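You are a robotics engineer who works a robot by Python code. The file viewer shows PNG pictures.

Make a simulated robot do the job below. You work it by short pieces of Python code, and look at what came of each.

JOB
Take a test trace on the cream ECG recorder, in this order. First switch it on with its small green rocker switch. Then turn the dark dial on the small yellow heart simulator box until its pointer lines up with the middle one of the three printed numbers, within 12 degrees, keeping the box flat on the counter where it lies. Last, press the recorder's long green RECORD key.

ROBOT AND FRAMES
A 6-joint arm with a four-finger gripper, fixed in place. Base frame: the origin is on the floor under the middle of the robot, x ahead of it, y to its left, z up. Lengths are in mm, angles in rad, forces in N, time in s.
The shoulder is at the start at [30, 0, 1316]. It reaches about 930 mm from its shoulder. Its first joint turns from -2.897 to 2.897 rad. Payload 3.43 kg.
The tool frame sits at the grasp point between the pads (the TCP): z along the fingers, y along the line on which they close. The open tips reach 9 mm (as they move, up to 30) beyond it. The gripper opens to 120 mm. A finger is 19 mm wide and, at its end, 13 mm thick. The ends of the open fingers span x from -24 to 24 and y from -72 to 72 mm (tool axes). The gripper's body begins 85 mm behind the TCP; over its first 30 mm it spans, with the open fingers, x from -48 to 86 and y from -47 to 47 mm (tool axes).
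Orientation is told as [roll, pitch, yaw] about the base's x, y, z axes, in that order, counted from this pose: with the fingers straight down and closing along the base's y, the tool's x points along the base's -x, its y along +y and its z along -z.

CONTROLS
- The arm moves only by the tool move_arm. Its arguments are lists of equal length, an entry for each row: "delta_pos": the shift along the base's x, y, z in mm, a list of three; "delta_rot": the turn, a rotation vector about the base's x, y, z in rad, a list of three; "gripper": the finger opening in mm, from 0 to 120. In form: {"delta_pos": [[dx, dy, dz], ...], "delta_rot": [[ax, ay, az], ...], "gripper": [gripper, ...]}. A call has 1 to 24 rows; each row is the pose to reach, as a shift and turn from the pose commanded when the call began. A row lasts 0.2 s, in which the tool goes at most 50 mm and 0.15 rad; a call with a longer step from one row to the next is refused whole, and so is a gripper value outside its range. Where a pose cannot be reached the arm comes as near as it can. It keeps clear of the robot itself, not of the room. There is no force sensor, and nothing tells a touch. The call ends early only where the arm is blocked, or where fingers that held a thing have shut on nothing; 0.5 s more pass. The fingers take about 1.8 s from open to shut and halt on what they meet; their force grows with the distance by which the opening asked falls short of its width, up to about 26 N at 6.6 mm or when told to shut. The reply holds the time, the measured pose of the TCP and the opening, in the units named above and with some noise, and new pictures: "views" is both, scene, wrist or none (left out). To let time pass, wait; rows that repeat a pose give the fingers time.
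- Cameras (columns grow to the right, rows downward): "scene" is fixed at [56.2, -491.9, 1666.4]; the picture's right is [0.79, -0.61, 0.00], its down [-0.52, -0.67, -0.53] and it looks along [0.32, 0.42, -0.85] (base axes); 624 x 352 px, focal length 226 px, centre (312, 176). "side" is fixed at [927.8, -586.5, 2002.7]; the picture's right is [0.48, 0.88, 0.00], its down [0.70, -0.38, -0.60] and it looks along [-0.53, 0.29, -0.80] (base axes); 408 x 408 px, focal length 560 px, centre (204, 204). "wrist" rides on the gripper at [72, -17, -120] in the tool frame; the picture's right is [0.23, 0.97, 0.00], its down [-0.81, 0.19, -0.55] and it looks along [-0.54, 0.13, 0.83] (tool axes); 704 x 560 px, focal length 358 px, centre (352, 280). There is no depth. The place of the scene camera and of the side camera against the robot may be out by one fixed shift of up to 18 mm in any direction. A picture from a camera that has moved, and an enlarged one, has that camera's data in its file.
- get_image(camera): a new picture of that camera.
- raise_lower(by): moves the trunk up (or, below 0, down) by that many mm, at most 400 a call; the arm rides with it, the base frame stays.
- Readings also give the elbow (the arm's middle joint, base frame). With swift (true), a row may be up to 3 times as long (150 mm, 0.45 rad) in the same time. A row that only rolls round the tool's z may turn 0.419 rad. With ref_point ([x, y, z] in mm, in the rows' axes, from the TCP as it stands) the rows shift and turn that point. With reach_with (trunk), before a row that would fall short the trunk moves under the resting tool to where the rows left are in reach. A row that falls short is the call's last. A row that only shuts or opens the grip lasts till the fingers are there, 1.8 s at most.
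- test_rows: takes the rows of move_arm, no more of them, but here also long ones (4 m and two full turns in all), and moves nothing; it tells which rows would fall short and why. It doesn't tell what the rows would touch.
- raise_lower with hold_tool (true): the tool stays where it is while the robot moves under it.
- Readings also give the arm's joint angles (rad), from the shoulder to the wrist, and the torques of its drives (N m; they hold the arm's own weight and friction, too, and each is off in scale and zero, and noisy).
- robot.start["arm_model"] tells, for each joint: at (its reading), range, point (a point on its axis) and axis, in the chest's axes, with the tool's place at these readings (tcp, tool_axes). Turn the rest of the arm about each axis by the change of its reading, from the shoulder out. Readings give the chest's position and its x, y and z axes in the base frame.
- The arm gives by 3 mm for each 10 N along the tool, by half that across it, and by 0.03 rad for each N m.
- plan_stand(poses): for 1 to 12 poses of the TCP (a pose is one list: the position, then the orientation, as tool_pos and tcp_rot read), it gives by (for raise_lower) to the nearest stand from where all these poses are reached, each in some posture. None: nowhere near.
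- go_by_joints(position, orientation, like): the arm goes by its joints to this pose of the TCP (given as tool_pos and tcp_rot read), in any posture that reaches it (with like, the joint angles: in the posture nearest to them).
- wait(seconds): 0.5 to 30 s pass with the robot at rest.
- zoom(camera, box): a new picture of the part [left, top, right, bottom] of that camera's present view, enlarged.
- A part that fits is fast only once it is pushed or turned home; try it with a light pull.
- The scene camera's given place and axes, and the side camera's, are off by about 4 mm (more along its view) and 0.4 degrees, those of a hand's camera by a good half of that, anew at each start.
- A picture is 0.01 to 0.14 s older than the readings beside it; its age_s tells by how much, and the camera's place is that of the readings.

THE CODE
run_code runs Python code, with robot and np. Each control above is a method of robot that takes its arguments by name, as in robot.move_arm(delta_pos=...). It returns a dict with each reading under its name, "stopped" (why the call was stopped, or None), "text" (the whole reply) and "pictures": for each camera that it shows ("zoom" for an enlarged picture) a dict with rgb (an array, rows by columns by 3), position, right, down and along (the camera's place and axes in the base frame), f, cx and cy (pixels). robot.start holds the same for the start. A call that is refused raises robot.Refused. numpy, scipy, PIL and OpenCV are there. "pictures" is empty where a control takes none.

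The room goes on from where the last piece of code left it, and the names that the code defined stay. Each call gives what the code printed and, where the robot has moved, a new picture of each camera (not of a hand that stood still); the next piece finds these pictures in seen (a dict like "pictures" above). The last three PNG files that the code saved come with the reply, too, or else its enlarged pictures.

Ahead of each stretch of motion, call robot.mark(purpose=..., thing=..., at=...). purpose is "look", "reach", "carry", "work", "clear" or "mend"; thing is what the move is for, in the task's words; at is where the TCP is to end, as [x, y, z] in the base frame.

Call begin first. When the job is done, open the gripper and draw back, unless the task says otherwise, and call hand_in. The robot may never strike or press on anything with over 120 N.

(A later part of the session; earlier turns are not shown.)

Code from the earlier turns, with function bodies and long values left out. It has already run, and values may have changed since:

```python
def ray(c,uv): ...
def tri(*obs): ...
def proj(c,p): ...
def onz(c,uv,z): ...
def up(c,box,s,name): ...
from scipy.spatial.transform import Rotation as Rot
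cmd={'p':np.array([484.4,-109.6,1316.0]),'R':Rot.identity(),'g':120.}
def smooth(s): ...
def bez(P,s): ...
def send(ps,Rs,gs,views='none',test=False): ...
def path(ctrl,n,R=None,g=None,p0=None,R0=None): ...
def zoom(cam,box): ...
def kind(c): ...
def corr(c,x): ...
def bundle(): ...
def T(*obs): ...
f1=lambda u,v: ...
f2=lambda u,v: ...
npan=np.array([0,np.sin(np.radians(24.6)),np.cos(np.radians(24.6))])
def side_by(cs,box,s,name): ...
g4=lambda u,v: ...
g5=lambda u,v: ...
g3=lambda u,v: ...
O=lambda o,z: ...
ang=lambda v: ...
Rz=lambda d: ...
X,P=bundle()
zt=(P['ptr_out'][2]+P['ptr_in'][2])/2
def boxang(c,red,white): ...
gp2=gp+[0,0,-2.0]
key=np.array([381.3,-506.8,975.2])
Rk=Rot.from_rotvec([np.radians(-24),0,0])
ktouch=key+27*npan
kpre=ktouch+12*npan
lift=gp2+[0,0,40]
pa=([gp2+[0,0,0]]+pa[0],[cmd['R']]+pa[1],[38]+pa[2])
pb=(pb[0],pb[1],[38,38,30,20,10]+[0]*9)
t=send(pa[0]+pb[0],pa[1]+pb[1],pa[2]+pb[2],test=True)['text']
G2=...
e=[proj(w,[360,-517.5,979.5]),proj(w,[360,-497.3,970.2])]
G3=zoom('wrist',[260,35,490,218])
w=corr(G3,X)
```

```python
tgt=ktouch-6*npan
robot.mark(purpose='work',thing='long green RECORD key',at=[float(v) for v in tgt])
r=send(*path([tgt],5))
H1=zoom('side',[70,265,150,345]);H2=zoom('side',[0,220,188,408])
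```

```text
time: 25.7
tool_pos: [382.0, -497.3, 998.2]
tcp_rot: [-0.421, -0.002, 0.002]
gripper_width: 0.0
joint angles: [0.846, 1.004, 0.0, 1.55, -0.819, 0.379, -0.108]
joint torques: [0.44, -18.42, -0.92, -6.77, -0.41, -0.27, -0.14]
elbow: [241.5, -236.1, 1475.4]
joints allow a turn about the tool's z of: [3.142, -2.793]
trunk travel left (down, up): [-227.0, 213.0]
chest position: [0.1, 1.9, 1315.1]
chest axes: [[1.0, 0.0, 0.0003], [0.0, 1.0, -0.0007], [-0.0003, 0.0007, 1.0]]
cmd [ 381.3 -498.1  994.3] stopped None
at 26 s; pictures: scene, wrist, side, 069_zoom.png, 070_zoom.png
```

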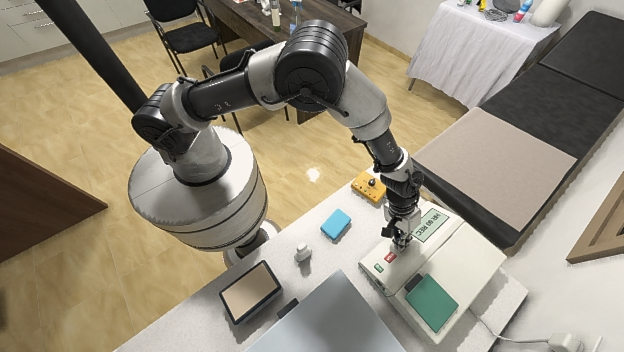

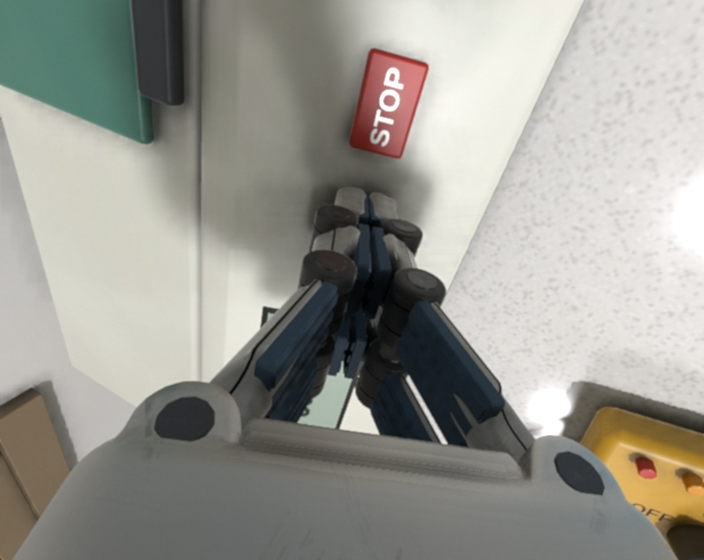

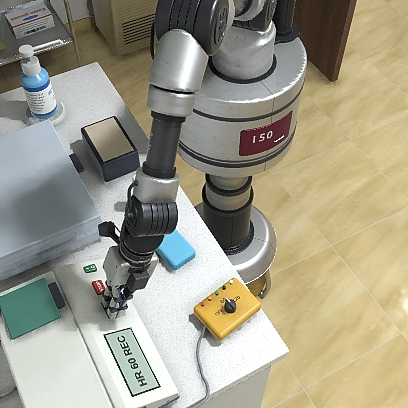

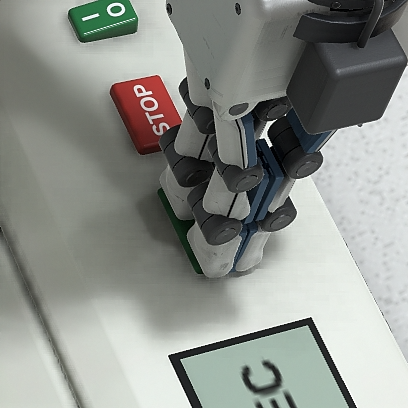

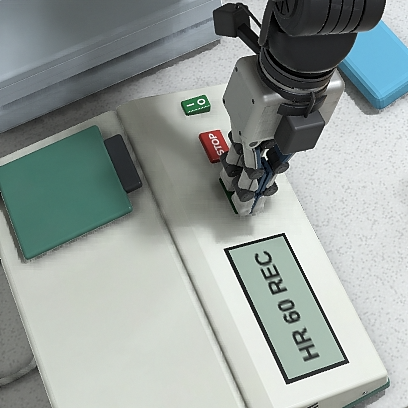

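```python
end=cmd['p']+170*npan
ps,Rs,gs=path([end],10)
gs=[0,0,0,20,45,70,95,120,120,120]
robot.mark(purpose='clear',thing='long green RECORD key',at=[float(v) for v in end])
r=send(ps,Rs,gs)
J1=zoom('side',[0,220,188,408]);J2=zoom('side',[190,273,264,347]);J3=zoom('wrist',[200,0,480,224])
```

```text
time: 28.0
tool_pos: [381.7, -427.7, 1148.2]
tcp_rot: [-0.42, 0.005, 0.004]
gripper_width: 119.7
joint angles: [0.749, 0.597, 0.0, 1.791, -0.618, 0.546, -0.253]
joint torques: [0.09, -19.35, -1.49, -8.92, -0.5, -0.23, -0.1]
elbow: [199.2, -155.9, 1583.4]
joints allow a turn about the tool's z of: [3.142, -2.793]
trunk travel left (down, up): [-227.0, 213.0]
chest position: [-0.2, -0.3, 1316.1]
chest axes: [[1.0, 0.0, 0.0], [0.0, 1.0, 0.0], [0.0, 0.0, 1.0]]
cmd [ 381.3 -427.3 1148.9] stopped None
at 28 s; pictures: scene, wrist, side, 073_zoom.png, 074_zoom.png, 075_zoom.png
```

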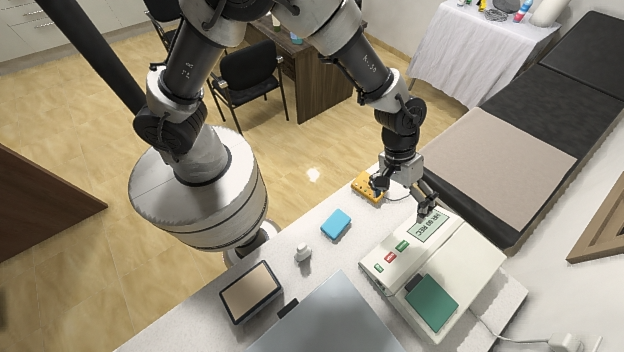

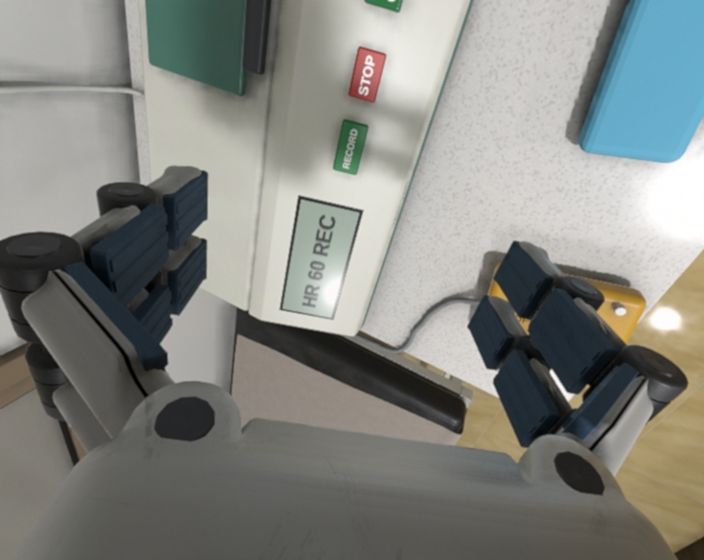

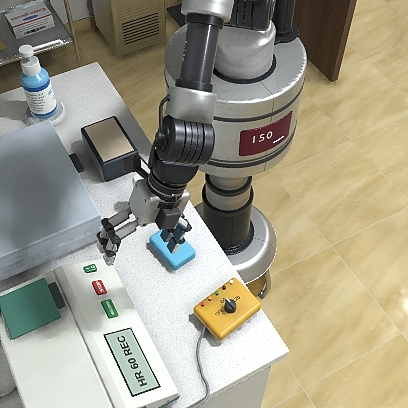

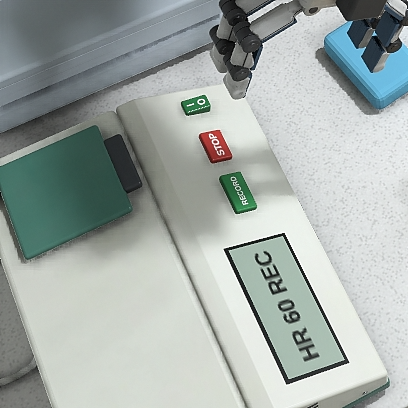

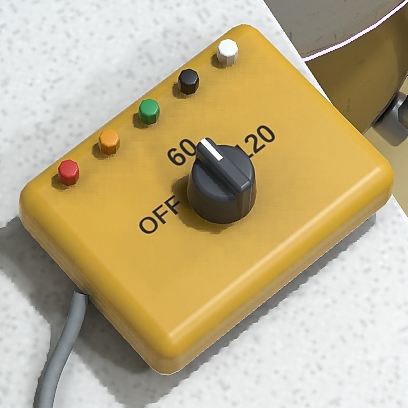

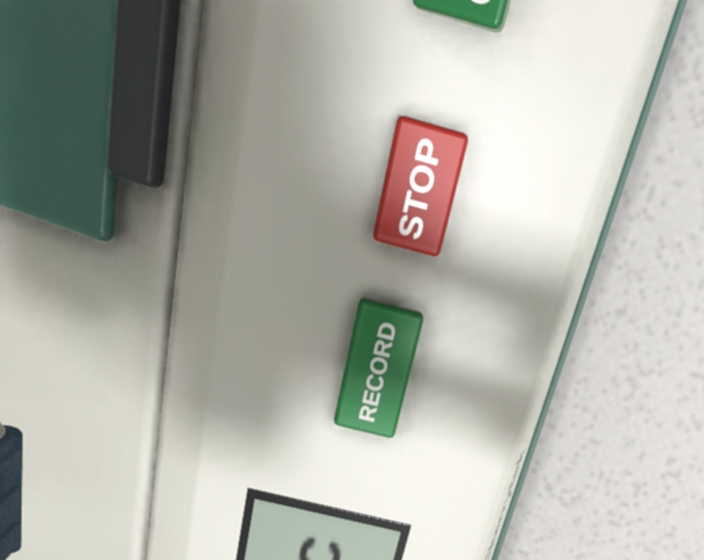

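Request:
hand_in()

```text
Handed in.
```

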